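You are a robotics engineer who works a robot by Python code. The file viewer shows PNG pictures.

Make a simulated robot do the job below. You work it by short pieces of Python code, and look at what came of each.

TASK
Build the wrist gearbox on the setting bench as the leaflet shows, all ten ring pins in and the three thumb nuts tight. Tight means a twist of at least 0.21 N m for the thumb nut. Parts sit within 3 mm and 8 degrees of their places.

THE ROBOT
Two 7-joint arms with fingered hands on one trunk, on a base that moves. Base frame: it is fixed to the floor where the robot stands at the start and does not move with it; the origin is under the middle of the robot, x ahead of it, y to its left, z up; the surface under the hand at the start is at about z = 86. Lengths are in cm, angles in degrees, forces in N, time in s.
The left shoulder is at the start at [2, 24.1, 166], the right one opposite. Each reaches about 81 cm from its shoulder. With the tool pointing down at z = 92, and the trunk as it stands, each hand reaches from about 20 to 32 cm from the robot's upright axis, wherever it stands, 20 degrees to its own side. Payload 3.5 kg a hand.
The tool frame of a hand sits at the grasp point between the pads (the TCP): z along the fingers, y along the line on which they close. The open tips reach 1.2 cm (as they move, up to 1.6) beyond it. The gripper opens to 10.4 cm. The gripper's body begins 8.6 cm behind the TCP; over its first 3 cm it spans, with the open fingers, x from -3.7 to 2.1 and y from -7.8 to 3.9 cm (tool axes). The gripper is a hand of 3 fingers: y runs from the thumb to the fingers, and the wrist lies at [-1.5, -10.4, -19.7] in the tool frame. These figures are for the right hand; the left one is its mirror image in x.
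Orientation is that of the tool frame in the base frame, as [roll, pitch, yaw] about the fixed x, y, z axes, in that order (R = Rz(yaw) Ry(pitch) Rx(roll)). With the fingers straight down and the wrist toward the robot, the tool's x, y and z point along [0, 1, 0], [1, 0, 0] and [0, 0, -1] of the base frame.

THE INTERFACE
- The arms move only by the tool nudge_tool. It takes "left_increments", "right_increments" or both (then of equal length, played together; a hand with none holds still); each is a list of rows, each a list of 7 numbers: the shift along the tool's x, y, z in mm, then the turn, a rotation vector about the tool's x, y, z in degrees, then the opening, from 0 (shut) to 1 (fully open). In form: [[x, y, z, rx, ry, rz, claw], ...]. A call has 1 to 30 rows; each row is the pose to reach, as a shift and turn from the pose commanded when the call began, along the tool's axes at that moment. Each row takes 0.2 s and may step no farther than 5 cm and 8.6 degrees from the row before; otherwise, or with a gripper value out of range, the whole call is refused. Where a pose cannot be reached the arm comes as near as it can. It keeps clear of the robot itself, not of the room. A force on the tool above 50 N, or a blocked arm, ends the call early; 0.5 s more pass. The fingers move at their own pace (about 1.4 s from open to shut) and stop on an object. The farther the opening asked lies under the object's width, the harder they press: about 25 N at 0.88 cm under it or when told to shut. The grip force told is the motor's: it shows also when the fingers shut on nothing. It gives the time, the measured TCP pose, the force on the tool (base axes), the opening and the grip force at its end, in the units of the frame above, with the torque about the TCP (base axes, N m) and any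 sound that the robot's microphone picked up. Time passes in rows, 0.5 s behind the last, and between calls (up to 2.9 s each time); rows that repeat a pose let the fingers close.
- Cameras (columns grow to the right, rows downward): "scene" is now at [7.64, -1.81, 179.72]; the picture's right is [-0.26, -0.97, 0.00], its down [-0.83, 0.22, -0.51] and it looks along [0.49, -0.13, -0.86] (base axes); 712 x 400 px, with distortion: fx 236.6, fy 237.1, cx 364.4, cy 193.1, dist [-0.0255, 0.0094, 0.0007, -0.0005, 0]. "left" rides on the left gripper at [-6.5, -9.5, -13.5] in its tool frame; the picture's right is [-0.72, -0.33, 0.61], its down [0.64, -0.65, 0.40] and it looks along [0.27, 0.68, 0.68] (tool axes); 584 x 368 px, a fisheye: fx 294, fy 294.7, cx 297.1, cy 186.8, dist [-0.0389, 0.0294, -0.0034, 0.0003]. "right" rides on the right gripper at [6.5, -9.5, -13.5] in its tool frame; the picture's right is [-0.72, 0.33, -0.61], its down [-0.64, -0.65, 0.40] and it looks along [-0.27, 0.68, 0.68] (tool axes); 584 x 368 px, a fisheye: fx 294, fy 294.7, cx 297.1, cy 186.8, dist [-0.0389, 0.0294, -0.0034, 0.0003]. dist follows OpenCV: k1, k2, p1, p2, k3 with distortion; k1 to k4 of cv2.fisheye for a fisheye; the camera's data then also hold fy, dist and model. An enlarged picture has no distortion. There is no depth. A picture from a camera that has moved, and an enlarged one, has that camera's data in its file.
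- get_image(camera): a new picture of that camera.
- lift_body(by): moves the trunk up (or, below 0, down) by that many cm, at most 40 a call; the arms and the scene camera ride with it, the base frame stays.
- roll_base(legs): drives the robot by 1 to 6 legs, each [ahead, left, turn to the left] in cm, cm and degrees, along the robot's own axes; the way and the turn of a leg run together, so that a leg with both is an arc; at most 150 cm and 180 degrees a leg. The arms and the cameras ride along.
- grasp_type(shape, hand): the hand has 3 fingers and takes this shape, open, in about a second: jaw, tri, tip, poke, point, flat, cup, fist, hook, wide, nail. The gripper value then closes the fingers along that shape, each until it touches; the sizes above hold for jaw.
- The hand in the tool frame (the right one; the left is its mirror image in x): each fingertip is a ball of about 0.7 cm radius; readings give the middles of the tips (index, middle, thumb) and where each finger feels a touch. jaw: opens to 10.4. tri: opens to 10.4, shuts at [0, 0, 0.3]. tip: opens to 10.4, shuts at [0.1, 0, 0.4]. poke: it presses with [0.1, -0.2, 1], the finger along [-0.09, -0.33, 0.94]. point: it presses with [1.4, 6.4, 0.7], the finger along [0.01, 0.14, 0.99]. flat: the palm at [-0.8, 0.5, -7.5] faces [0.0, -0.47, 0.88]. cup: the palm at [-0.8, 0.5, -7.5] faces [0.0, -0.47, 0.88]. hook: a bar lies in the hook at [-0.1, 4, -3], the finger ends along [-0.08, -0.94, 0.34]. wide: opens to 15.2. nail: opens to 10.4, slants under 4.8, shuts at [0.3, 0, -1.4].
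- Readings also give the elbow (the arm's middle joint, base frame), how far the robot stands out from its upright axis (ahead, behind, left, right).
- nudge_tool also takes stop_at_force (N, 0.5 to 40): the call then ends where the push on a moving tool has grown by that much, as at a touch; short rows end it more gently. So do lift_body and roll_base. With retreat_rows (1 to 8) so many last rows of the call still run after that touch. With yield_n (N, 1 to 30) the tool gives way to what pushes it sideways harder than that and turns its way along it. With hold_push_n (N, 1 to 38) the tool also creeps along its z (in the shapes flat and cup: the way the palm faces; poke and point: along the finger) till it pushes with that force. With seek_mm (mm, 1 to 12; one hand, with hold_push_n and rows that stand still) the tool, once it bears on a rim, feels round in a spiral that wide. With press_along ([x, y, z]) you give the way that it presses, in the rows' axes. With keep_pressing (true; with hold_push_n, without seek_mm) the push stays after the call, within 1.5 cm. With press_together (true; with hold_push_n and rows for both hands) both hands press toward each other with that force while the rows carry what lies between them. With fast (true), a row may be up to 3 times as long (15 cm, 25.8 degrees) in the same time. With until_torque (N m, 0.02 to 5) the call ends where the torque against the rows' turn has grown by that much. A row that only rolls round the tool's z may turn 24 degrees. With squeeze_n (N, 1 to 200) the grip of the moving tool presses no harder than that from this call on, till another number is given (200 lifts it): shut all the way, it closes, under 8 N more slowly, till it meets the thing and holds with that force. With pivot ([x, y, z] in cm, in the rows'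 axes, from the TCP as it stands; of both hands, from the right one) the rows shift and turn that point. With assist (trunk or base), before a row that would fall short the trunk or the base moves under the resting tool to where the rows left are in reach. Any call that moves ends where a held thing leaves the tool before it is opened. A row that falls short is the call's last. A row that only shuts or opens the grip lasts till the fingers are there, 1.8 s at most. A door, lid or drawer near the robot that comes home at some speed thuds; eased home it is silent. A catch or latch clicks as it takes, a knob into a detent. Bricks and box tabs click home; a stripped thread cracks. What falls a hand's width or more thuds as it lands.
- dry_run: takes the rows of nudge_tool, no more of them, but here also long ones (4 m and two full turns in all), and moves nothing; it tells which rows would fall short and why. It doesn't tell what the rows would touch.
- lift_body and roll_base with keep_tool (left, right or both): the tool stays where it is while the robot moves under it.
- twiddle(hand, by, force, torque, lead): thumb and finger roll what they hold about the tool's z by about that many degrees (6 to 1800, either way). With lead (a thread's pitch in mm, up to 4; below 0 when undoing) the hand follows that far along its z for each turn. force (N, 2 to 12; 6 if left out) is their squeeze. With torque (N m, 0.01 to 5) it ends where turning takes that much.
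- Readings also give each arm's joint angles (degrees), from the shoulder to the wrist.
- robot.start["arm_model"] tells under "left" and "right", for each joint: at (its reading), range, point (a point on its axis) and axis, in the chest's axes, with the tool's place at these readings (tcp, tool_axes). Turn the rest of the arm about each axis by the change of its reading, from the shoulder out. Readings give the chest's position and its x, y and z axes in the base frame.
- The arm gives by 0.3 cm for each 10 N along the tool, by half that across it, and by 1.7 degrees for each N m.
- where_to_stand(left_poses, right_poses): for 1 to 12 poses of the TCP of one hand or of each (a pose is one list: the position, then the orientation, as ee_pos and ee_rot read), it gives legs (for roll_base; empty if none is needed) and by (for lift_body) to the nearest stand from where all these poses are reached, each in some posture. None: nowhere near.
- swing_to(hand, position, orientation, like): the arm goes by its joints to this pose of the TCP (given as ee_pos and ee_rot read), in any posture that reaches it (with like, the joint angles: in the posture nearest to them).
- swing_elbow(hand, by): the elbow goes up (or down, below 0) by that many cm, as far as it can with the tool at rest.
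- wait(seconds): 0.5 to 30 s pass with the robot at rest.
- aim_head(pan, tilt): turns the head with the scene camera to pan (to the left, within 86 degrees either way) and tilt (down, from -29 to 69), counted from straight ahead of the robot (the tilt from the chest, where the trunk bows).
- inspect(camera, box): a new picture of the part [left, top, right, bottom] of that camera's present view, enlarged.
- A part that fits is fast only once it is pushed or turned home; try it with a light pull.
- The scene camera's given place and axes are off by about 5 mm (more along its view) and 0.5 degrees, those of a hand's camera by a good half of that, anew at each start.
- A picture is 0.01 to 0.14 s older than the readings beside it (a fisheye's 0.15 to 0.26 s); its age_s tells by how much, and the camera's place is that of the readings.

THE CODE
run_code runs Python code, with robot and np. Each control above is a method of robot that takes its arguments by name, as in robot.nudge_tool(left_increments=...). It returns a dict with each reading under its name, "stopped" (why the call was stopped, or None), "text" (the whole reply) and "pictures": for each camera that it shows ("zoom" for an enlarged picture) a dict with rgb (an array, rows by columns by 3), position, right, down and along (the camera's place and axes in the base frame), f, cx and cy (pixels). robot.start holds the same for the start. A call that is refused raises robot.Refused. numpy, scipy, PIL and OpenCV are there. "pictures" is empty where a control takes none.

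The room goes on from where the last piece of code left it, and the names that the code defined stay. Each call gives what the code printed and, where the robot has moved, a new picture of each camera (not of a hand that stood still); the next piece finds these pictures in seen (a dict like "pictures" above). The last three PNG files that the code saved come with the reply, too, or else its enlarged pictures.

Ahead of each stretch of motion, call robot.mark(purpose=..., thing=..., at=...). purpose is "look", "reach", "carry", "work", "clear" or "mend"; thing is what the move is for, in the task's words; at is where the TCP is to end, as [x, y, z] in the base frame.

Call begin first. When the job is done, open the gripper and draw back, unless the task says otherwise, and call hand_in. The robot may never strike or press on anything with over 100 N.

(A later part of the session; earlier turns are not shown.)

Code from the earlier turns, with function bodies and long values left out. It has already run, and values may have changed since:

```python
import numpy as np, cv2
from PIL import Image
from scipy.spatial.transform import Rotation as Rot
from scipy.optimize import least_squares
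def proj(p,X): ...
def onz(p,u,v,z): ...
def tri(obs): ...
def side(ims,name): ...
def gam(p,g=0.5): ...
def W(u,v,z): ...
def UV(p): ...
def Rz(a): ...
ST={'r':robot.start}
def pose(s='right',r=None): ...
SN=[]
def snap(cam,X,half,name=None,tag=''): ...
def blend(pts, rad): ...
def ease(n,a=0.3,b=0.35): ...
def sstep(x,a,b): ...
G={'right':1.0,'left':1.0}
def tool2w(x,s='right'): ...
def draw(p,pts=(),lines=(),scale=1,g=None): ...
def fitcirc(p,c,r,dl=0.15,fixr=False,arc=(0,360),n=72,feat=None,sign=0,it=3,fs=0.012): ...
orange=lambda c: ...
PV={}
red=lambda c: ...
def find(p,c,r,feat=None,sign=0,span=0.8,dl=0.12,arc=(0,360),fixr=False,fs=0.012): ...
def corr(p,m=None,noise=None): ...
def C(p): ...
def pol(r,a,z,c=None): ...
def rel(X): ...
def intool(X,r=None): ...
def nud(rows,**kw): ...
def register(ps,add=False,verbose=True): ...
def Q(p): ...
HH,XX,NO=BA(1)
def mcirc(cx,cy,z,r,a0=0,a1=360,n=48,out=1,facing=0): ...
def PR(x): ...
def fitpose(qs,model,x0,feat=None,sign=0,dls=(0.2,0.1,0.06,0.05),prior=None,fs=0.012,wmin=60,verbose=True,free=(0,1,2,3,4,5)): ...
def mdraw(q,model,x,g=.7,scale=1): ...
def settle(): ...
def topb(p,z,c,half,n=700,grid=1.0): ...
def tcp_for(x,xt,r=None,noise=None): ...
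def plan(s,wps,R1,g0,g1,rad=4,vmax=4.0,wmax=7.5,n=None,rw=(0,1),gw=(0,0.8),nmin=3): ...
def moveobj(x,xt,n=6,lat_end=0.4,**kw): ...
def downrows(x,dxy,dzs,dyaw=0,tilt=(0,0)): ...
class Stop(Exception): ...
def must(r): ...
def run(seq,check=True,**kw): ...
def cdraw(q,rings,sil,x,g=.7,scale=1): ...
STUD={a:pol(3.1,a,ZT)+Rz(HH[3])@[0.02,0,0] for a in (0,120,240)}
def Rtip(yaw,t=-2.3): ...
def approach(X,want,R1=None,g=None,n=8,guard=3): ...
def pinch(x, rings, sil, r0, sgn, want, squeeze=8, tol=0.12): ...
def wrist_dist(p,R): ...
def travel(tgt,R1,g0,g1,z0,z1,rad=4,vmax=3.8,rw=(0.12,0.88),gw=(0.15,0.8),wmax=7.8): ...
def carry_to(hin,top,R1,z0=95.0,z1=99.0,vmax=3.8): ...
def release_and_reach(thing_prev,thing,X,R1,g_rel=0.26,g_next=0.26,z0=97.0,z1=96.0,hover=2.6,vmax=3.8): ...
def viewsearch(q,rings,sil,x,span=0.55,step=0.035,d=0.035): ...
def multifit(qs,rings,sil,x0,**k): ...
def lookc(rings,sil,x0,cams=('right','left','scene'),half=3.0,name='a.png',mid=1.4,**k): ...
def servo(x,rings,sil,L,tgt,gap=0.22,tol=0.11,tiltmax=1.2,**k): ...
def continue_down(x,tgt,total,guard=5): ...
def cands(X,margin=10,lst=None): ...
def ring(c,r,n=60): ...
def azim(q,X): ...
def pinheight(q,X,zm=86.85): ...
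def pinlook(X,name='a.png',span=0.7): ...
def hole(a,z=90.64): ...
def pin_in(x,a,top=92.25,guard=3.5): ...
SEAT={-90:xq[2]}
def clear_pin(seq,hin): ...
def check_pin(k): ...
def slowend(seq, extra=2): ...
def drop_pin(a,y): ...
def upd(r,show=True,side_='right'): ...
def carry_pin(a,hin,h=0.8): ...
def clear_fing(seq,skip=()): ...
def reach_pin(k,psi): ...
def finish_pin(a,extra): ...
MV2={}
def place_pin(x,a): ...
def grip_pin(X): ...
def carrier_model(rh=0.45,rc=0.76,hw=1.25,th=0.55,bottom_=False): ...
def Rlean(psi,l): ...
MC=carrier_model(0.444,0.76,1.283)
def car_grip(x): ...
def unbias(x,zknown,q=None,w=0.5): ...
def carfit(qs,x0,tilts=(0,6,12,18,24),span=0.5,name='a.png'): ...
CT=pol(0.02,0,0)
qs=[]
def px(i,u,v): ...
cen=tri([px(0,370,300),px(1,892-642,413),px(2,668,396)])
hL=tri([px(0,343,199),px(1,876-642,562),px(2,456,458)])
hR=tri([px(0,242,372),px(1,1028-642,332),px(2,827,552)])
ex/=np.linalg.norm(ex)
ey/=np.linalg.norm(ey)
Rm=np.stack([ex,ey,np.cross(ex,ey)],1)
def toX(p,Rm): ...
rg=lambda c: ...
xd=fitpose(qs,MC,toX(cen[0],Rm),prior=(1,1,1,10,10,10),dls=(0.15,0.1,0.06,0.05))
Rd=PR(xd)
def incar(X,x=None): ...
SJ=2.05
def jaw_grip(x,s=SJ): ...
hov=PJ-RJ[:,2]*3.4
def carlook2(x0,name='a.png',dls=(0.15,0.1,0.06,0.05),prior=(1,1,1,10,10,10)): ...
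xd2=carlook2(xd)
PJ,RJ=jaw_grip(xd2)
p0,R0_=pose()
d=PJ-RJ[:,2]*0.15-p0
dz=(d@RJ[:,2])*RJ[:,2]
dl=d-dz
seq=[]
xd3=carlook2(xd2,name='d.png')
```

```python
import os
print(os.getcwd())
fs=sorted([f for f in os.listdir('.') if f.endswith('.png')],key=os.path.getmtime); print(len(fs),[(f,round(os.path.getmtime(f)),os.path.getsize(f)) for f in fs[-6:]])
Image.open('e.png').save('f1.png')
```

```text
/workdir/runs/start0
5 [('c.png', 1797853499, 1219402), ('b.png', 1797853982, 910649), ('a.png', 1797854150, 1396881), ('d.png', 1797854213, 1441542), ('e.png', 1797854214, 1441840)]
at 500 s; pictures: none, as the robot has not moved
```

View /workdir/runs/start0/e.png

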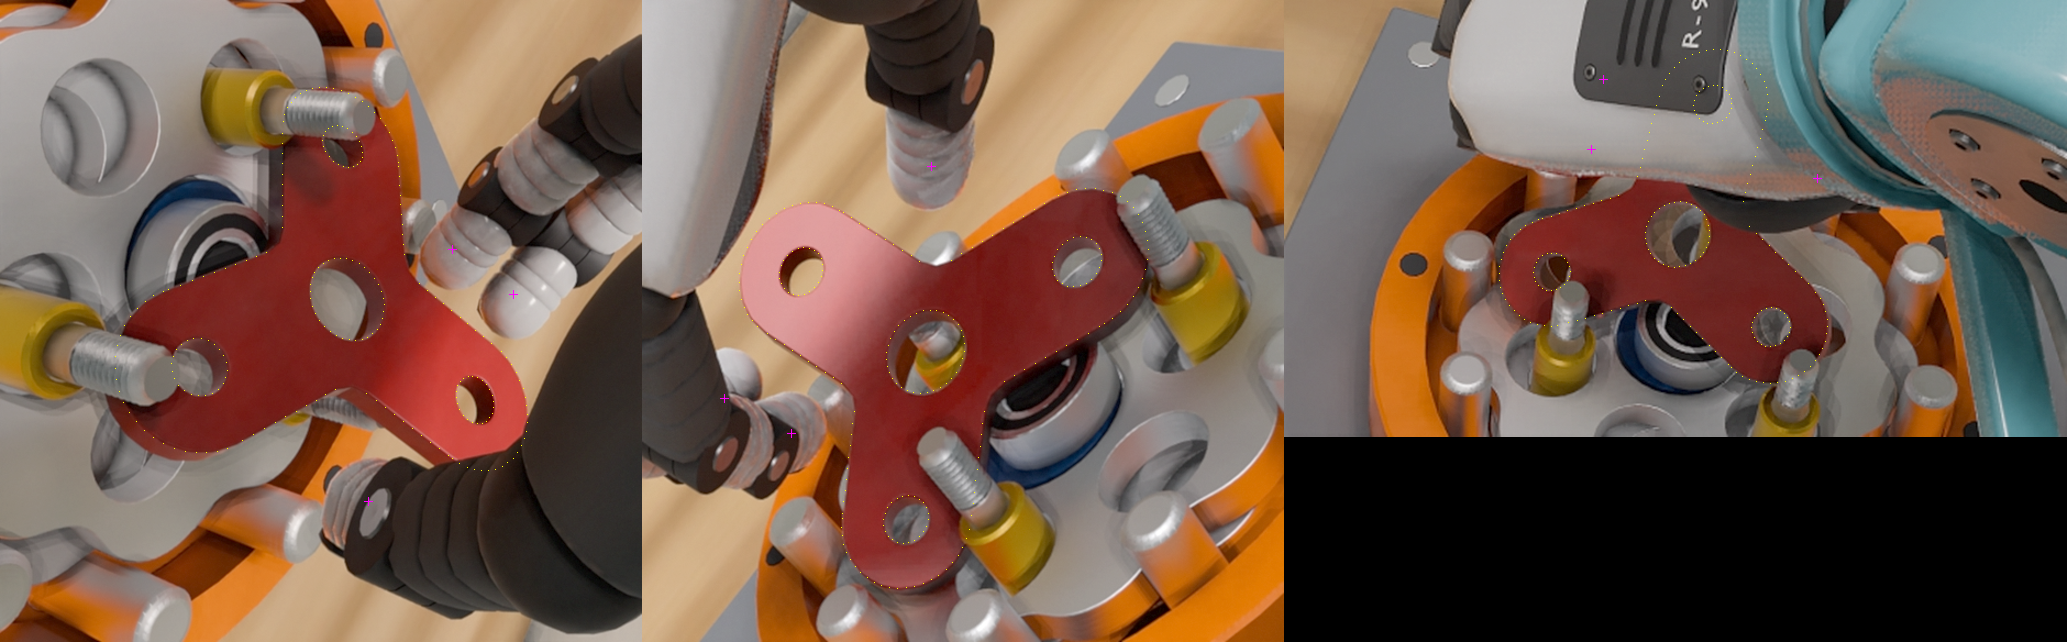

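```python
r=must(nud([[0,0.3,1.1,0,0,0,0.37],[0,0.5,1.8,0,0,0,0.36]],stop_at_force=3))
t=[np.round(incar(tool2w(t),xd3),2) for t in r['right_fingertips']]; print(t)
if not all(-0.48<a[2]<-0.12 for a in t): raise Stop('depth')
r=must(nud([[0,0,0,0,0,0,0.0]],squeeze_n=12)); settle()
def carlook2(x0,name='a.png',dls=(0.15,0.1,0.06,0.05),prior=(1,1,1,10,10,10)):
    qs=[]
    for c in ('right','left','scene'):
        register(snap(c,pol(0,0,HH[2]),8.5),verbose=False); qs.append(Q(snap(c,x0[:3]-[0,0,0.3],5.2)))
    x=fitpose(qs,MC,x0,prior=prior,dls=dls); ST['qs']=qs
    if name: side([mdraw(q,MC,x) for q in qs],name)
    r=ST['r']; print('  touch in plate frame',[None if t is None else np.round(incar(tool2w(t),x),2) for t in (r.get('right_touch') or [])],'gf',r['right_finger_force'],'| normal in tool',np.round(pose()[1].T@PR(x)[:,2],3),'centre in tool',np.round(intool(x[:3]),2))
    return x
xd4=carlook2(xd3,dls=(0.3,0.15,0.1,0.06,0.05))
```

```text
t 500.8  uvz [60.56 22.69 94.21] [-170.8, 32.2, 167.8] F [-0.7, 0.1, -0.4] w 3.77 gf 0.0 touch None
[array([ 1.51,  2.57, -0.29]), array([ 3.23,  2.65, -0.26]), array([ 2.05, -2.77, -0.32])]
t 502.2  uvz [60.55 22.71 94.22] [-170.9, 32.2, 167.7] F [-0.6, 1.0, -0.7] w 2.01 gf 11.9 touch [[0.57, 1.3, 0.42], [-0.93, 1.29, 0.33], [0.02, -1.29, 0.34]]
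pose rel [ 1.292  0.823 93.114] tilt(u,v axes) [-10.636 -32.757] yaw -1.21 inl [0.68, 0.72, 0.65]
  touch in plate frame [array([ 1.39,  1.33, -0.3 ]), array([ 2.99,  1.38, -0.31]), array([ 2.02, -1.19, -0.37])] gf 11.8 | normal in tool [ 0.01   0.038 -0.999] centre in tool [ 2.02 -0.12  0.05]
at 503 s; pictures: scene, right, a.png
```

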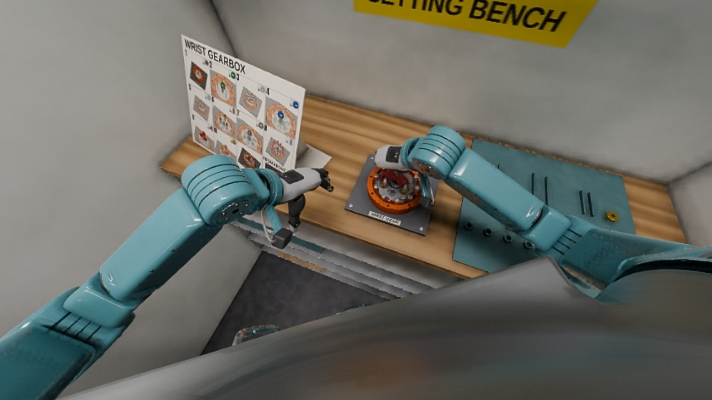

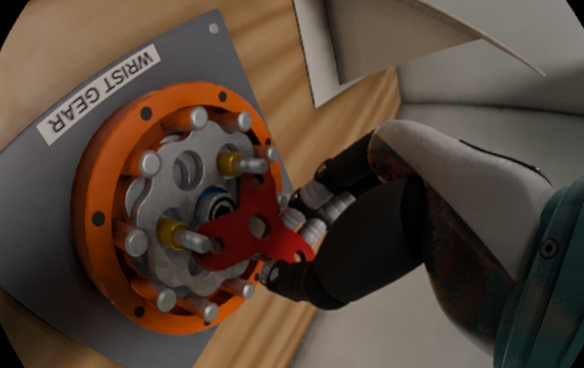

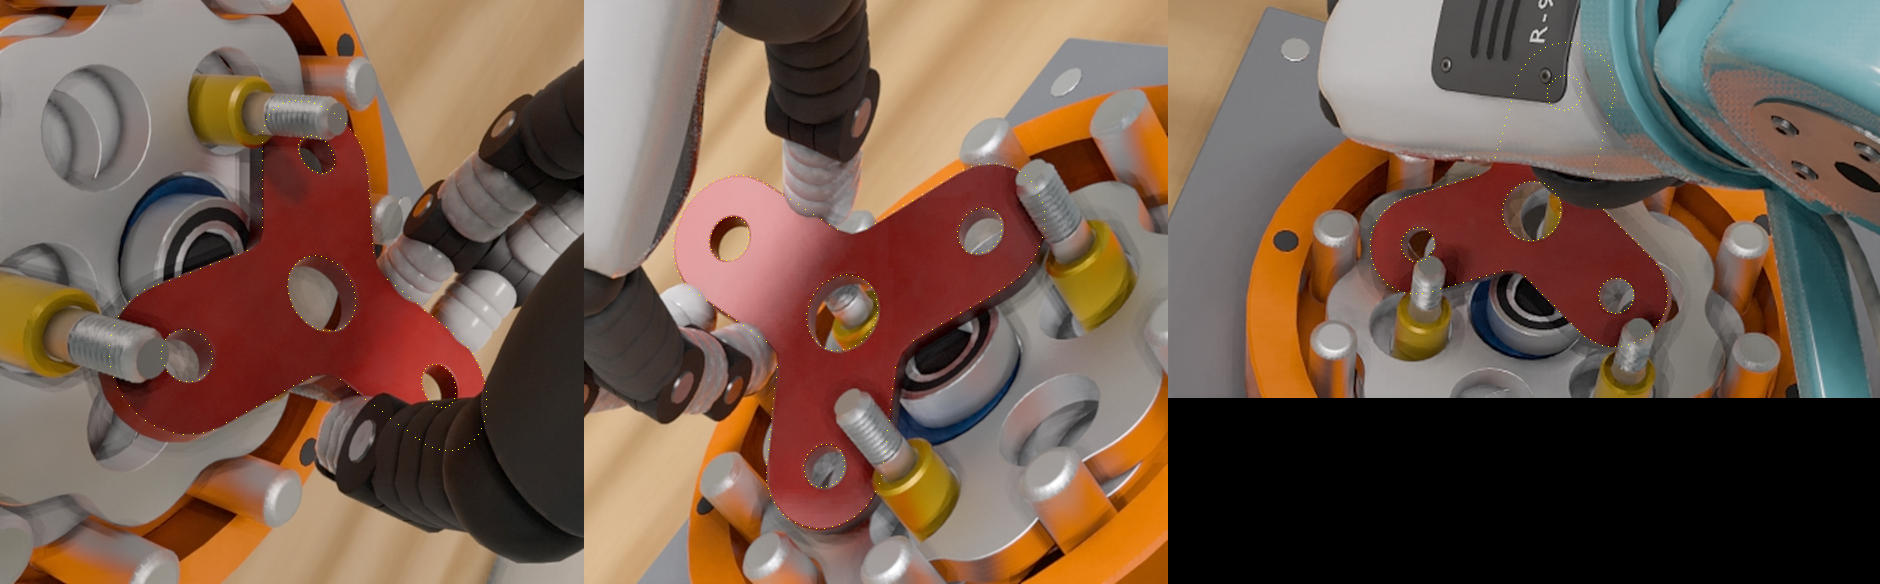

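```python
pts=np.concatenate([m['P'] for m in MC]); inner=np.array([[s*np.cos(np.radians(a))-y*np.sin(np.radians(a)),s*np.sin(np.radians(a))+y*np.cos(np.radians(a)),0] for a in (0,120,240) for s in np.arange(0.8,3.7,0.3) for y in np.arange(-1,1.01,0.33)])
CP=np.concatenate([pts,pts-[0,0,0.55],inner-[0,0,0.55]])
OBS_=[(s,0.4) for s in STUD.values()]+[(s-[0,0,1.93],0.69) for s in STUD.values()]+[(hole(a,91.9),0.6) for a in SEAT]+[(pol(0,0,91.57),1.3),(pol(0,0,90.64),6)]
def car_gap(x):
    Pw=CP@PR(x).T+x[:3]; g=[]
    for S,rr in OBS_:
        dr=np.linalg.norm((Pw-S)[:,:2],axis=1)-rr; dz=Pw[:,2]-S[2]
        g.append(np.where((dr<0)&(dz<0),np.maximum(dr,dz),np.hypot(dr.clip(0),dz.clip(0))).min())
    return min(g)
xe=np.r_[CT[:2],94.95,0,0,HH[3]]
way=[xd4[:3],xd4[:3]+W(0.45,0,0.8),pol(0,0,95.35)+W(1.7,0.55,0),xe[:3]+[0,0,0.35],xe[:3]]
out,L=blend(way,0.6); xs=[]
for f in ease(13,0.25,0.3):
    p=np.array([np.interp(f*L[-1],L,out[:,k]) for k in range(3)]); t=sstep(f,0.08,0.8)
    xs.append(np.r_[p,xd4[3:]+(xe[3:]-xd4[3:])*t])
print(round(car_gap(xd4),2),np.round([car_gap(x) for x in xs],2))
seq=[(*tcp_for(xd4,x),0.0) for x in xs]
print(np.round([np.degrees(Rot.from_matrix(a[1]@b[1].T).magnitude()) for a,b in zip(seq[1:],seq)],1))
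if min(car_gap(x) for x in xs[2:])<0.15: raise Stop('tight')
robot.mark(purpose='carry',thing='red carrier',at=list(tcp_for(xd4,np.r_[CT[:2],92.2,0,0,HH[3]])[0]))
r=must(run(seq,stop_at_force=4)); settle()
def holes_off(x):
    o=[x[:3]+PR(x)@[3.1*np.cos(np.radians(a)),3.1*np.sin(np.radians(a)),-0.55]-STUD[a] for a in (0,120,240)]
    print('  holes-studs',[np.round(UV(h),2).tolist() for h in o]); return np.array(o)
xd5=carlook2(xe,dls=(0.5,0.3,0.15,0.1,0.06,0.05)); holes_off(xd5)
```

```text
-0.02 [-0.    0.1   0.23  0.28  0.36  0.36  0.55  0.93  1.15  1.14  0.99  0.84  0.81]
[0.  2.  4.6 5.8 6.3 6.1 5.3 3.8 0.4 0.  0.  0. ]
t 505.7  uvz [59.49 21.82 94.98] [178.0, -0.5, 165.7] F [-0.2, 0.7, -1.5] w 1.99 gf 12.0 touch [[0.6, 1.29, 0.35], [-0.97, 1.25, 0.34], [-0.01, -1.29, 0.33]]
pose rel [-0.085  0.043 94.831] tilt(u,v axes) [-1.304 -3.334] yaw -0.77 inl [0.78, 0.82, 0.79]
  touch in plate frame [array([ 1.34,  1.43, -0.17]), array([ 2.97,  1.28, -0.28]), array([ 1.98, -1.21, -0.35])] gf 11.8 | normal in tool [ 0.067  0.058 -0.996] centre in tool [ 2.01 -0.09  0.16]
  holes-studs [[-0.08, -0.01, 0.87], [-0.03, 0.05, 0.54], [-0.11, 0.05, 0.66]]
at 506 s; pictures: scene, right, a.png
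```

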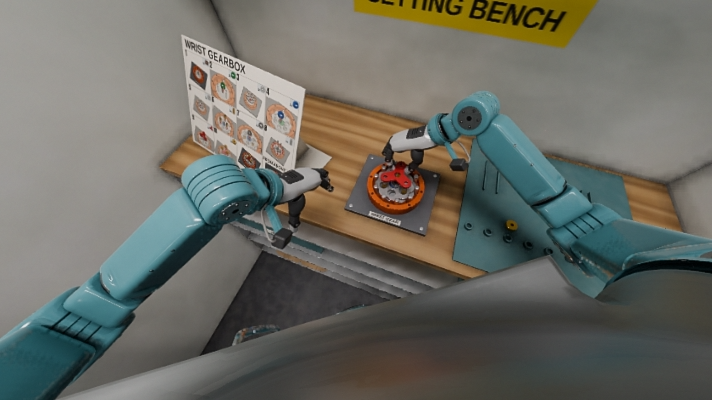

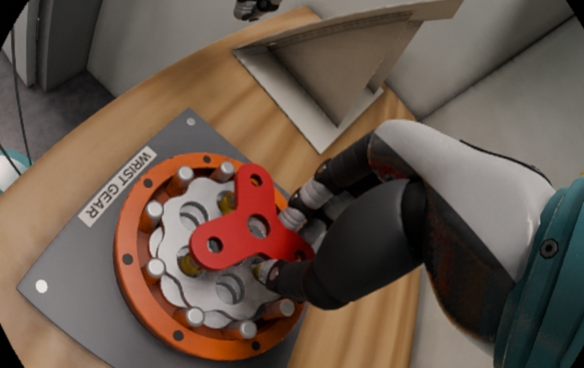

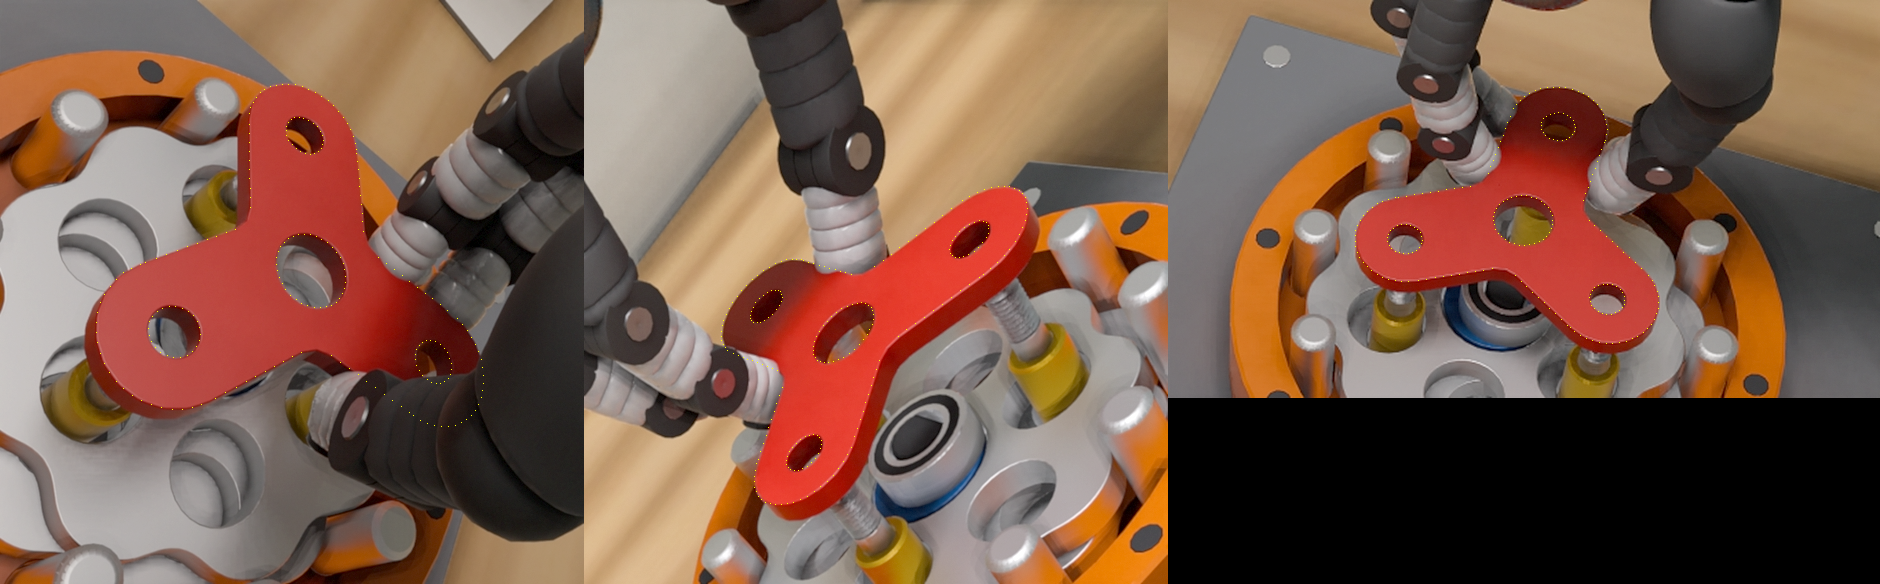

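```python
SC=np.mean(list(STUD.values()),0); print(rel(SC))
xt=np.r_[SC[:2],93.59+0.55+0.2,0,0,HH[3]]
must(moveobj(xd5,xt,n=4,lat_end=0.75,stop_at_force=3)); settle()
xd6=carlook2(xt,dls=(0.3,0.15,0.1,0.06,0.05)); o=holes_off(xd6)
```

```text
[ 0.02  -0.    93.592  0.02  -0.   ]
t 507.3  uvz [59.77 21.8  94.28] [176.4, -3.8, 166.6] F [-1.1, 0.3, -0.1] w 1.99 gf 11.5 touch [[0.61, 1.28, 0.48], [-1.0, 1.29, 0.33], [0.03, -1.26, 0.28]]
pose rel [ 0.028 -0.01  94.35 ] tilt(u,v axes) [ 0.304 -0.065] yaw 0.15 inl [0.74, 0.81, 0.86]
  touch in plate frame [array([ 1.52,  1.51, -0.43]), array([ 3.17,  1.36, -0.37]), array([ 2.12, -1.15, -0.41])] gf 11.9 | normal in tool [ 0.068  0.057 -0.996] centre in tool [ 2.16 -0.11  0.08]
  holes-studs [[0.01, 0.0, 0.21], [0.0, -0.01, 0.22], [0.02, -0.01, 0.19]]
at 508 s; pictures: scene, right, a.png
```

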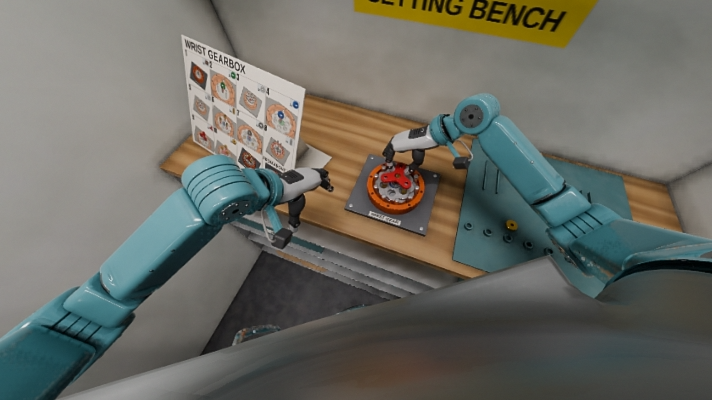

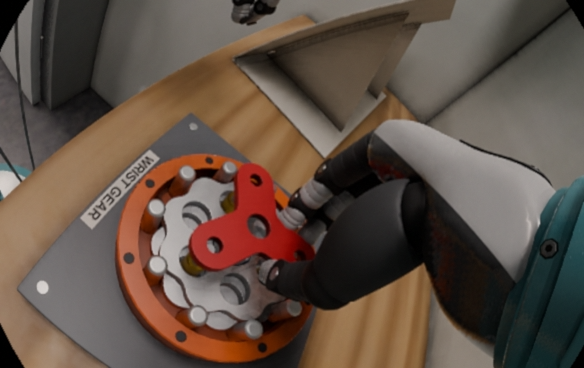

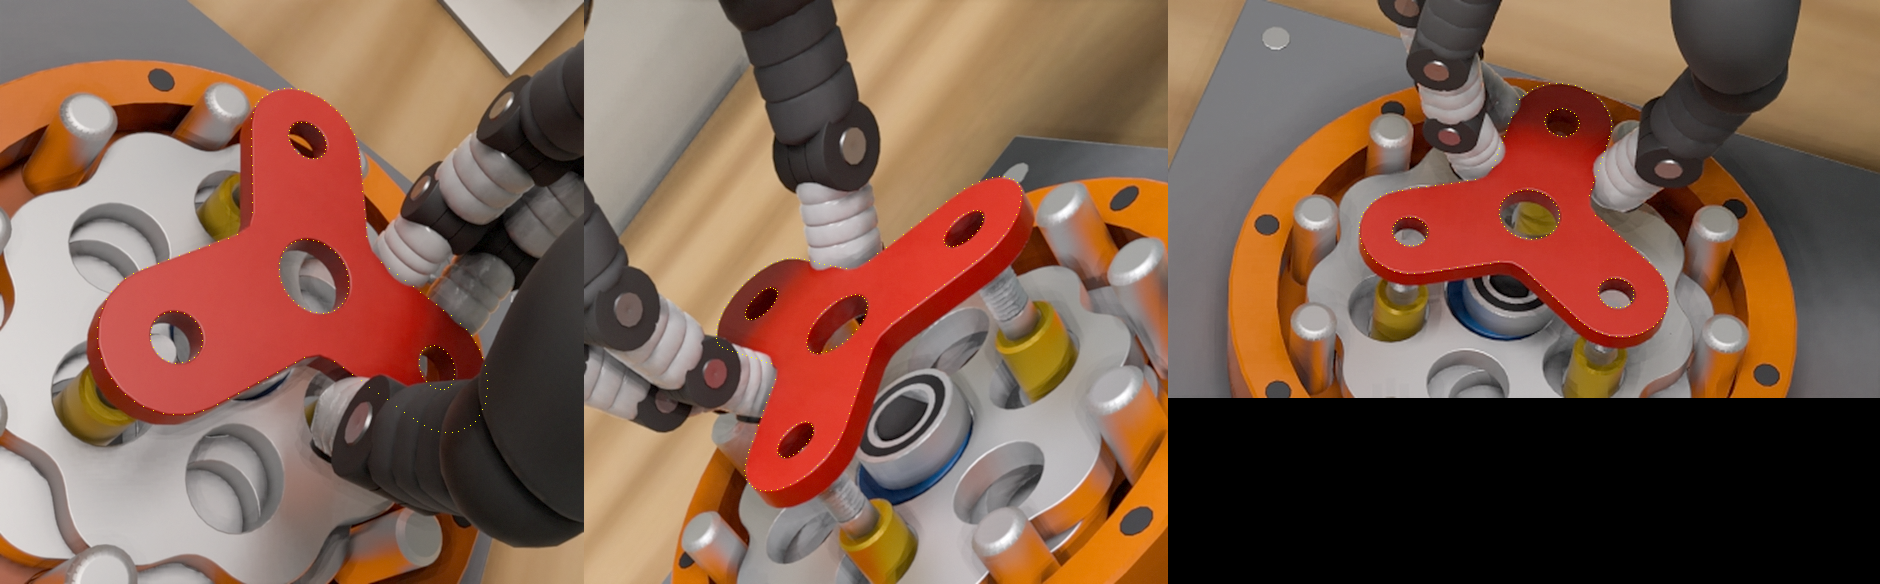

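```python
zs=[0.04,0.12,0.22,0.32,0.42,0.54,0.7,0.9,1.15,1.4,1.65,1.85,2.0,2.1,2.15]
z0=pose()[0][2]
r=nud(downrows(xd6,[0,0],zs),stop_at_force=3); settle()
xd7=carlook2(np.r_[xd6[:2],xd6[2]-(z0-pose()[0][2]),xd6[3:]],dls=(0.3,0.15,0.1,0.06,0.05)); o=holes_off(xd7)
```

```text
t 511.0  uvz [59.73 21.88 92.24] [176.4, -3.8, 166.6] F [-0.7, -0.5, 0.8] w 1.99 gf 12.2 touch [[0.6, 1.17, 0.38], [-1.03, 1.21, 0.33], [-0.01, -1.43, 0.32]]
pose rel [ 0.005 -0.014 92.254] tilt(u,v axes) [ 0.274 -0.019] yaw 0.50 inl [0.69, 0.74, 0.78]
  touch in plate frame [array([ 1.5 ,  1.44, -0.32]), array([ 3.07,  1.48, -0.3 ]), array([ 2.07, -1.13, -0.35])] gf 12.0 | normal in tool [ 0.063  0.054 -0.997] centre in tool [ 2.15 -0.19  0.1 ]
  holes-studs [[-0.02, 0.02, -1.89], [-0.04, -0.03, -1.88], [0.01, -0.03, -1.9]]
at 512 s; pictures: scene, right, a.png
```

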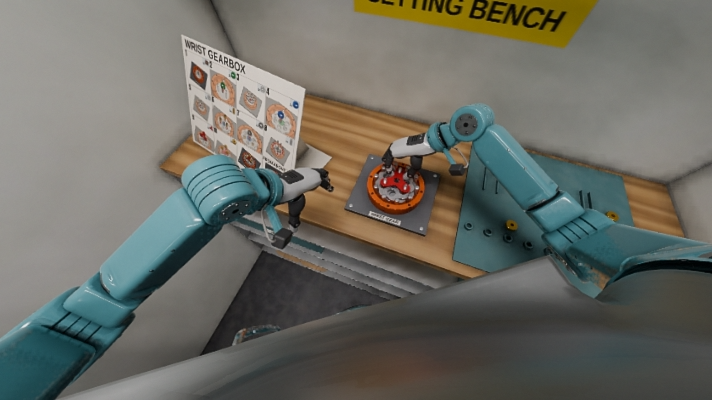

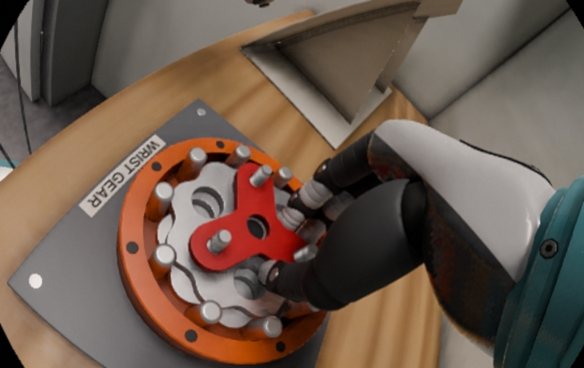

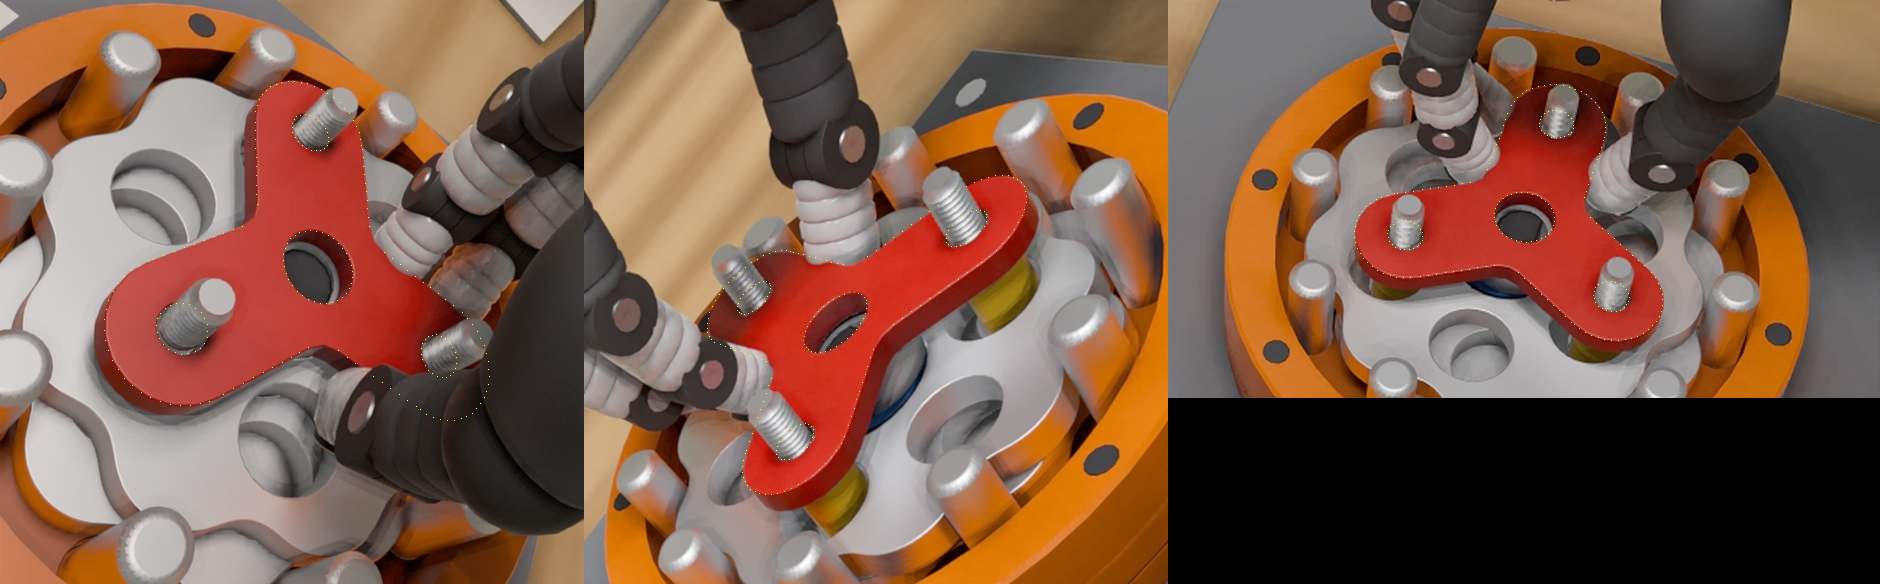

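```python
Xn0=W(57.3,-9.6,88.0)
cc=cands(Xn0,margin=60); print(cc[:8])
ims=[]
for s_,i,cam,t,pos in cc[:3]:
    q=corr(SN[i]); uv=proj(q,Xn0)[0]; h=2.3*q['f']/np.linalg.norm(Xn0-q['position'])
    ims.append(Image.fromarray(gam(q,0.55)['rgb']).crop((int(uv[0]-h),int(uv[1]-h),int(uv[0]+h),int(uv[1]+h))).resize((450,450),Image.BICUBIC))
q=C(PV['p3']); uv=proj(q,Xn0)[0]; h=2.3*q['f']/np.linalg.norm(Xn0-q['position'])
ims.append(Image.fromarray(gam(q,0.45)['rgb']).crop((int(uv[0]-h),int(uv[1]-h),int(uv[0]+h),int(uv[1]+h))).resize((450,450),Image.BICUBIC))
side(ims,'a.png')
side([Image.fromarray(gam(MV2[k],.55)['rgb']).resize((620,347)) for k in ('n0','n1','n2')],'b.png')
side([topb(gam(corr(MV2[k]),.7),88.2,X_,3,n=600) for k,X_ in (('n0',W(57,-9.5,0)),('n1',W(69,-35,0)),('n2',W(61,-37.5,0)))],'c.png')
```

```text
[(np.float64(69.92985524790612), 449, 'right', 319.6, array([ 46.7, -22.6, 103.3])), (np.float64(68.15034523569625), 448, 'right', 318.5, array([ 46.5, -22.7, 103.2])), (np.float64(50.38137722716065), 419, 'scene', 296.2, array([ 22.4,  17.6, 143.1])), (np.float64(50.35168315523056), 313, 'scene', 237.3, array([ 22.4,  17.5, 143.2])), (np.float64(50.31362112952876), 589, 'scene', 421.0, array([ 22.4,  17.5, 143.2])), (np.float64(48.77881187963596), 317, 'scene', 237.3, array([ 22.4,  17.5, 143.2])), (np.float64(37.66030801480724), 11, 'right', 11.4, array([ 37. , -31.1, 108.5])), (np.float64(10.898159929948644), 9, 'right', 11.4, array([ 37. , -31.1, 108.5]))]
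at 512 s; pictures: a.png, b.png, c.png
```

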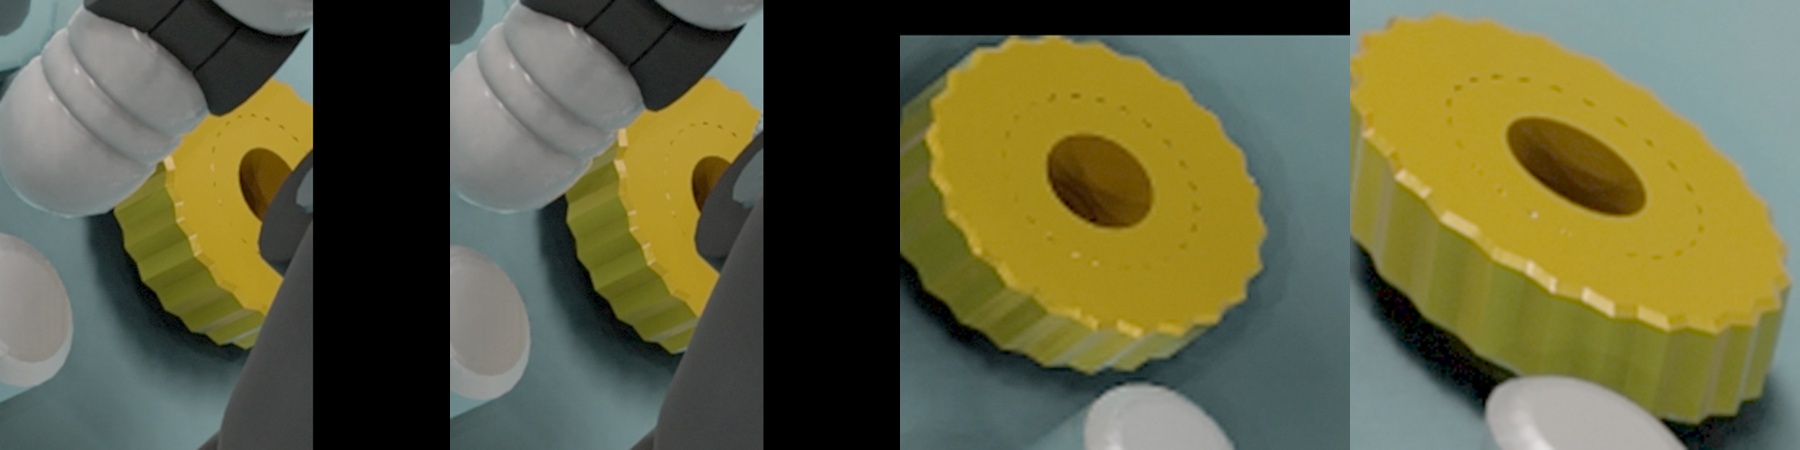

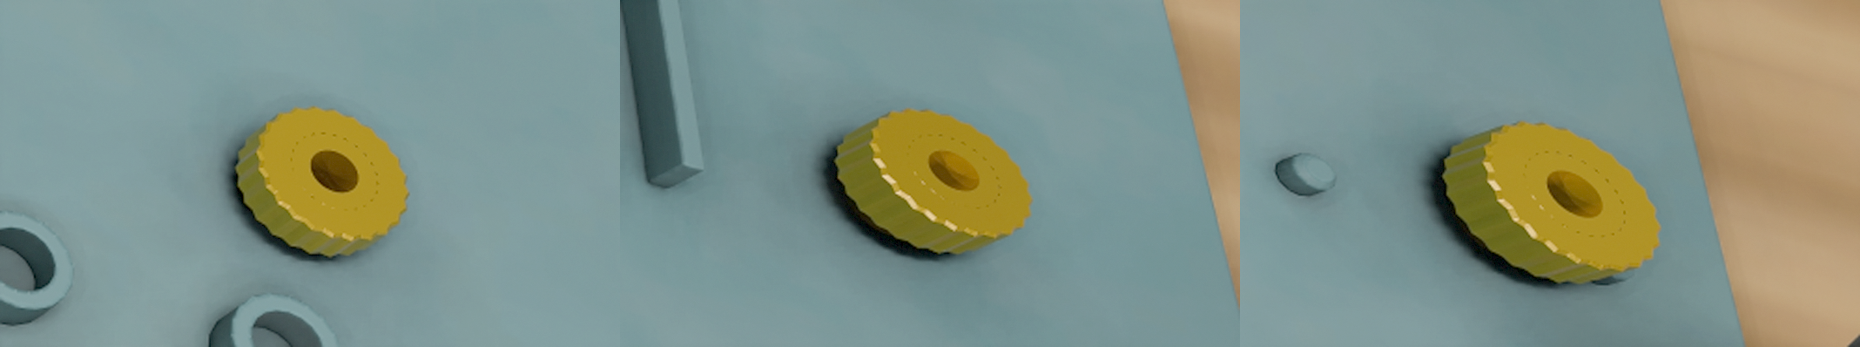

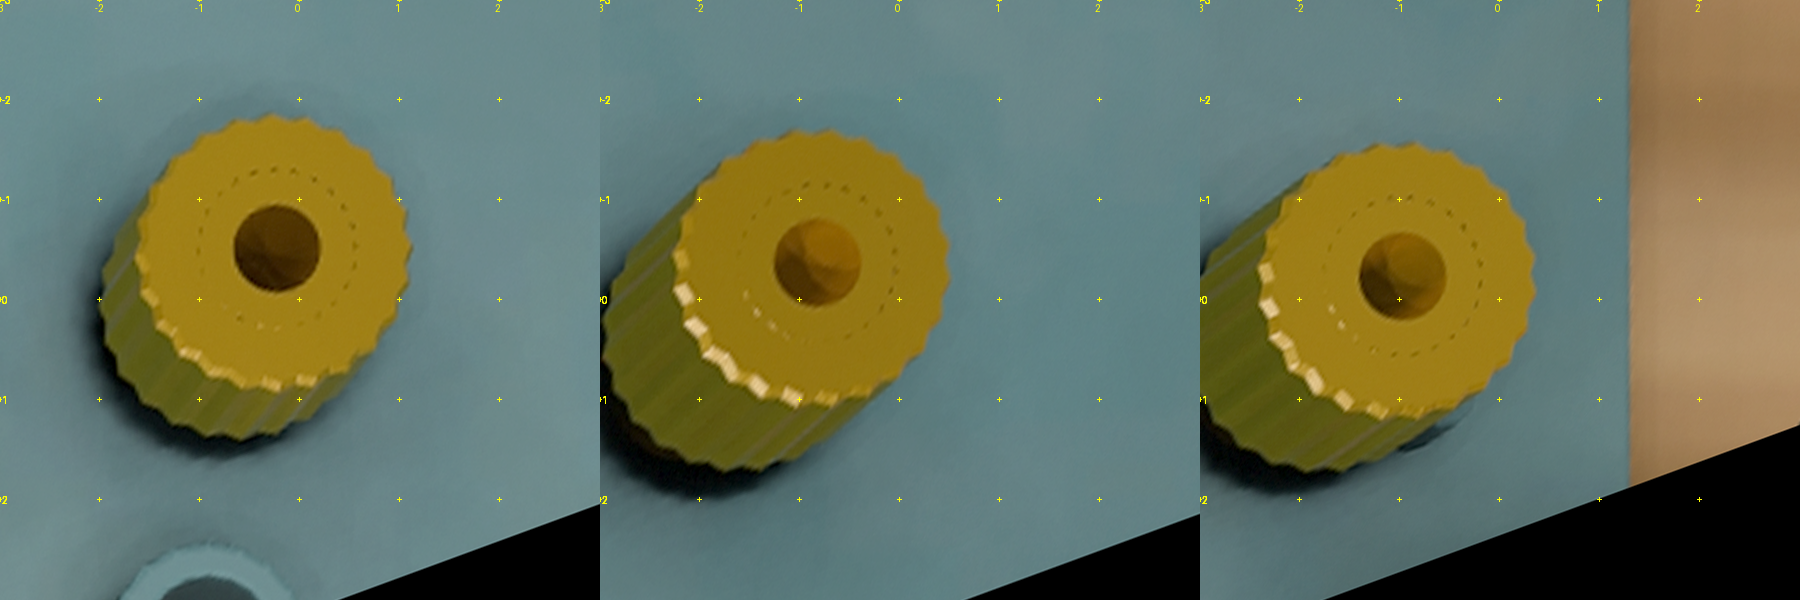

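```python
yel=lambda c: c[...,0]+c[...,1]-c[...,2]
c0=W(57.52,-9.28,88.2); vs=[corr(MV2['n0']),C(PV['p3']),C(SN[11])]
o=[]
for q in vs:
    f=find(q,c0,0.43,red,1,0.6,dl=0.08); o.append((q,*proj(q,f['c'])[0])); print(q['cam'],UV(f['c']),round(f['r'],3),f['inl'])
T0,res=tri(o); print('top',UV(T0),res)
ZN=T0[2]; NT={}
for k,X_ in (('n0',W(57.52,-9.28,ZN)),('n1',W(69.37,-34.18,ZN)),('n2',W(61.23,-36.53,ZN))):
    q=corr(MV2[k]); f=find(q,X_,0.43,red,1,0.4,dl=0.08); NT[k]=f['c']; a=azim(q,X_)
    fo=fitcirc(q,f['c'],1.34,dl=0.12,feat=orange,sign=-1,arc=(a+100,a+260),fs=0.03)
    fb=fitcirc(q,f['c']-[0,0,0.9],fo['r'],dl=0.2,feat=orange,sign=-1,arc=(a-70,a+70),fixr=True,fs=0.03)
    d=fb['c']-q['position']; t=(f['c']-q['position'])[:2]@d[:2]/(d[:2]@d[:2])
    print(k,UV(f['c']),'bore %.3f outer %.3f'%(f['r'],fo['r']),'head thickness %.2f'%(ZN-(q['position'][2]+t*d[2])))
q=corr(MV2['n2']); print('pegs',UV(onz(q,(1305-1240)*712/620,172*712/620,87.15)),UV(onz(q,(1607-1240)*712/620,276*712/620,87.0)))
Image.fromarray(gam(MV2['n2r'],.6)['rgb']).save('a.png')
```

```text
scene [57.513 -9.269 88.2  ] 0.433 1.0
right [57.504 -9.28  88.2  ] 0.432 1.0
right [57.504 -9.28  88.2  ] 0.432 1.0
top [57.514 -9.271 88.192] [0. 0. 0.]
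n0 [57.518 -9.273 88.192] bore 0.433 outer 1.352 head thickness 0.90
n1 [ 69.379 -34.184  88.192] bore 0.436 outer 1.353 head thickness 0.87
n2 [ 61.241 -36.536  88.192] bore 0.435 outer 1.346 head thickness 0.88
pegs [ 60.713 -32.956  87.15 ] [ 60.525 -37.952  87.   ]
at 512 s; pictures: a.png
```

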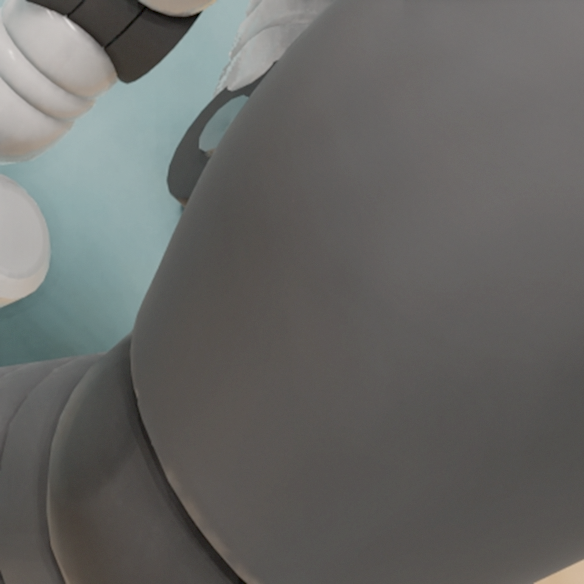

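```python
robot.mark(purpose='clear',thing='red carrier',at=list(pose()[0]+[0,0,4]))
r=nud([[0,0,0,0,0,0,0.33]])
xd8=carlook2(np.r_[xd7[:2],92.2,xd7[3:]],name='b.png'); o=holes_off(xd8)
if xd8[2]>92.32 or np.hypot(*xd8[3:5])>1.5: raise Stop('carrier not down')
ZCAR=xd8[2]
MN=[mcirc(0,0,0,0.433,out=-1,n=36),mcirc(0,0,-0.04,1.352,n=72,facing=-1),mcirc(0,0,-0.89,1.352,n=72,facing=1)]
WNT=np.array([0.02,-0.04,-0.06]); HN=1.34
RN=Rtip(88)
robot.mark(purpose='reach',thing='thumb nut 1',at=list(NT['n0']))
seq=travel(NT['n0']+W(0.1,0.1,3.4),RN,0.33,0.45,97.3,95.0,rad=3,vmax=3.4,rw=(0.15,0.85),gw=(0.3,0.9)); print(len(seq))
must(run(seq))
upd(robot.grasp_type(shape='tip',hand='right')); G['right']=1.0
settle()
def nutlook(X,name='a.png',span=0.6):
    q=corr(snap('right',np.array(X)-[0,0,0.5],2.8)); f=find(q,np.r_[X[:2],ZN],0.433,red,1,span,dl=0.08)
    x=fitpose([q],MN,np.r_[f['c'],0,0,0],prior=(1,1,0.3,0.3,0.3,0.01),dls=(0.1,0.08,0.08),verbose=False,fs=0.02)
    y=unbias(x,ZN,q=q,w=0.6); ST['f_inl']=f['inl']
    print('  nut uv',UV(y[:3]),'mono z %.2f'%x[2],'inl %.2f r %.3f'%(f['inl'],f['r']),'in tool',intool(y[:3]))
    if name: mdraw(q,MN,x).save(name)
    return y[:3]
X=nutlook(NT['n0'])
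```

```text
t 512.7  uvz [59.74 21.87 92.19] [176.3, -3.6, 166.6] F [-0.1, -0.8, -0.1] w 3.33 gf 0.0 touch None
pose rel [-0.006 -0.012 92.247] tilt(u,v axes) [0.028 0.027] yaw 0.57 inl [0.78, 0.77, 0.78]
  touch in plate frame [] gf 0.0 | normal in tool [ 0.062  0.064 -0.996] centre in tool [ 2.17 -0.17  0.07]
  holes-studs [[-0.03, 0.02, -1.9], [-0.05, -0.03, -1.89], [0.0, -0.03, -1.9]]
15
t 516.1  uvz [57.61 -9.03 91.63] [178.0, -0.5, 163.7] F [0.0, -0.6, -0.6] w 4.6 gf 0.1 touch None
t 517.0  uvz [57.62 -9.03 91.64] [177.9, 0.1, 163.8] F [0.7, -0.2, 0.1] w 9.36 gf 0.2 touch None
  nut uv [57.542 -9.094 88.158] mono z 88.37 inl 1.00 r 0.440 in tool [ 0.082 -0.197  3.467]
at 519 s; pictures: scene, right, b.png, a.png
```

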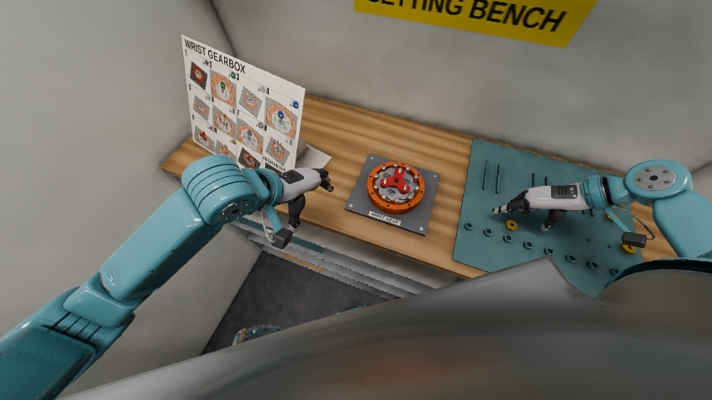

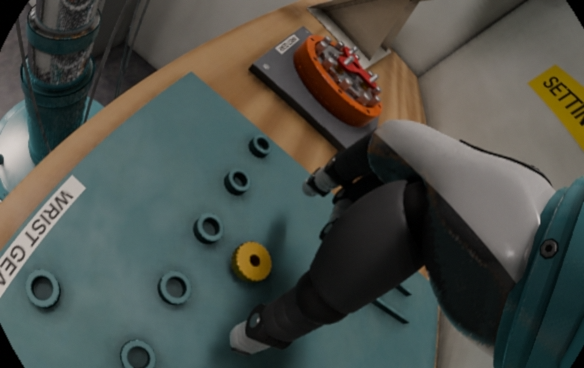

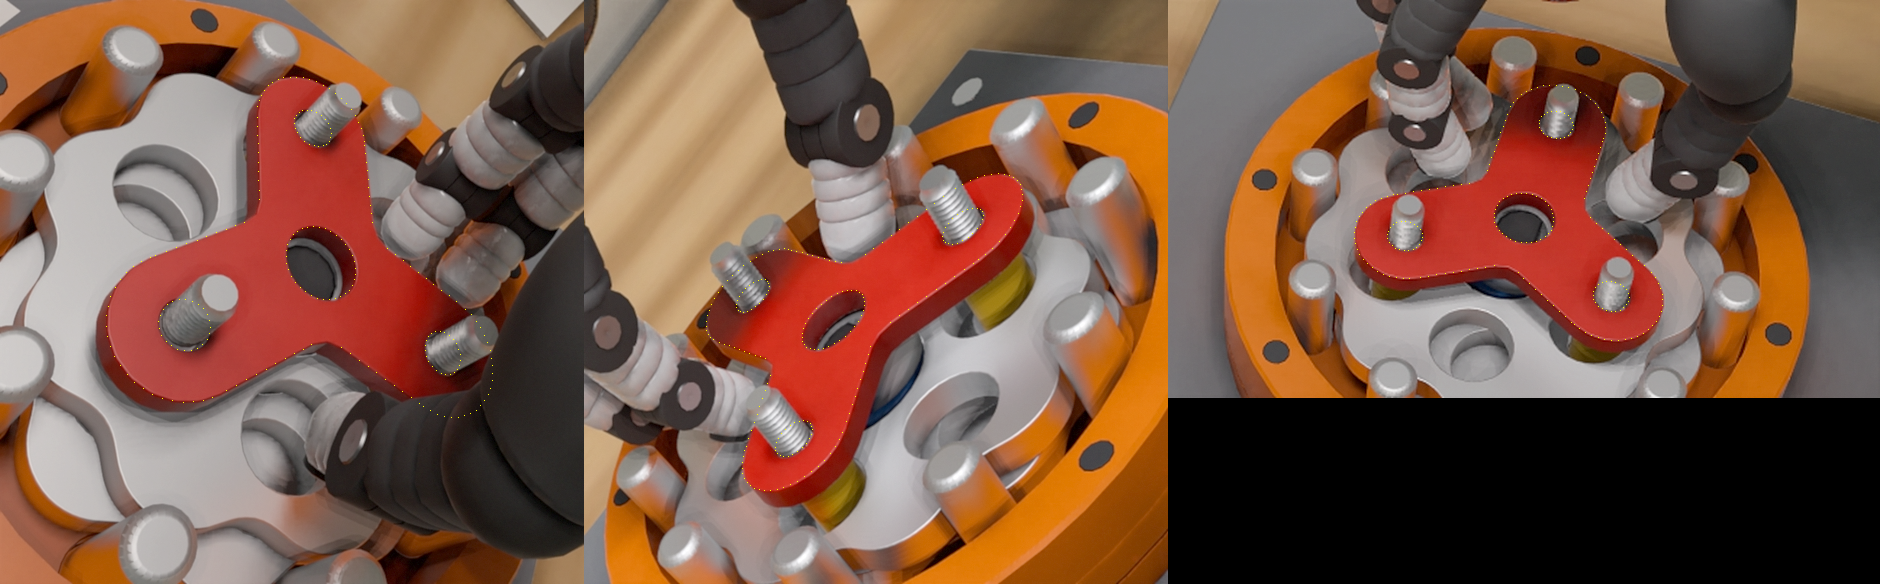

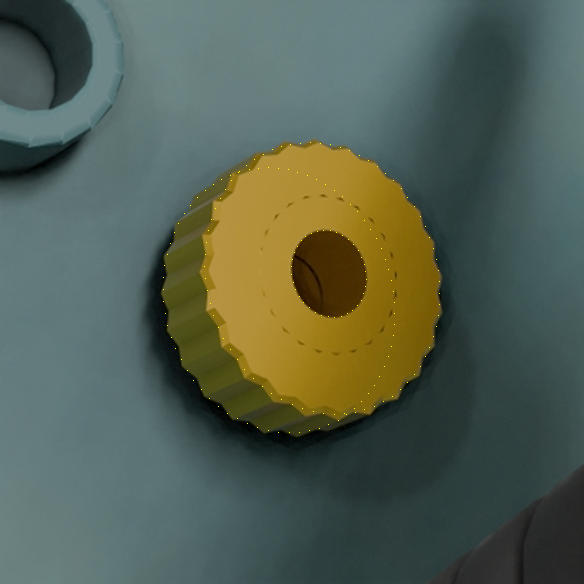

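```python
p0,R0_=pose(); tg=X-RN@(WNT+[0,0,0.06]); seq=[]
for i,fz in enumerate([0.01,0.05,0.13,0.25,0.42,0.6,0.76,0.89,0.97,1.0]):
    fl=min(1,(i+1)/4); seq.append((np.r_[p0[:2]+(tg-p0)[:2]*fl,p0[2]+(tg-p0)[2]*fz],RN,max(0.39,1-0.2*(i+1))))
r=run(seq,stop_at_force=2.5); settle()
X=nutlook(X); print(r['right_fingertips'])
```

```text
t 524.0  uvz [57.64 -9.18 88.2 ] [178.0, 0.2, 163.1] F [-0.1, -0.3, 0.1] w 4.22 gf 0.1 touch None
  nut uv [57.641 -9.107 88.118] mono z 88.27 inl 1.00 r 0.439 in tool [-0.003  0.068  0.085]
[[0.09, 2.61, 0.32], [-0.9, -0.41, -4.61], [-0.04, -2.83, 0.23]]
at 525 s; pictures: scene, right, a.png
```

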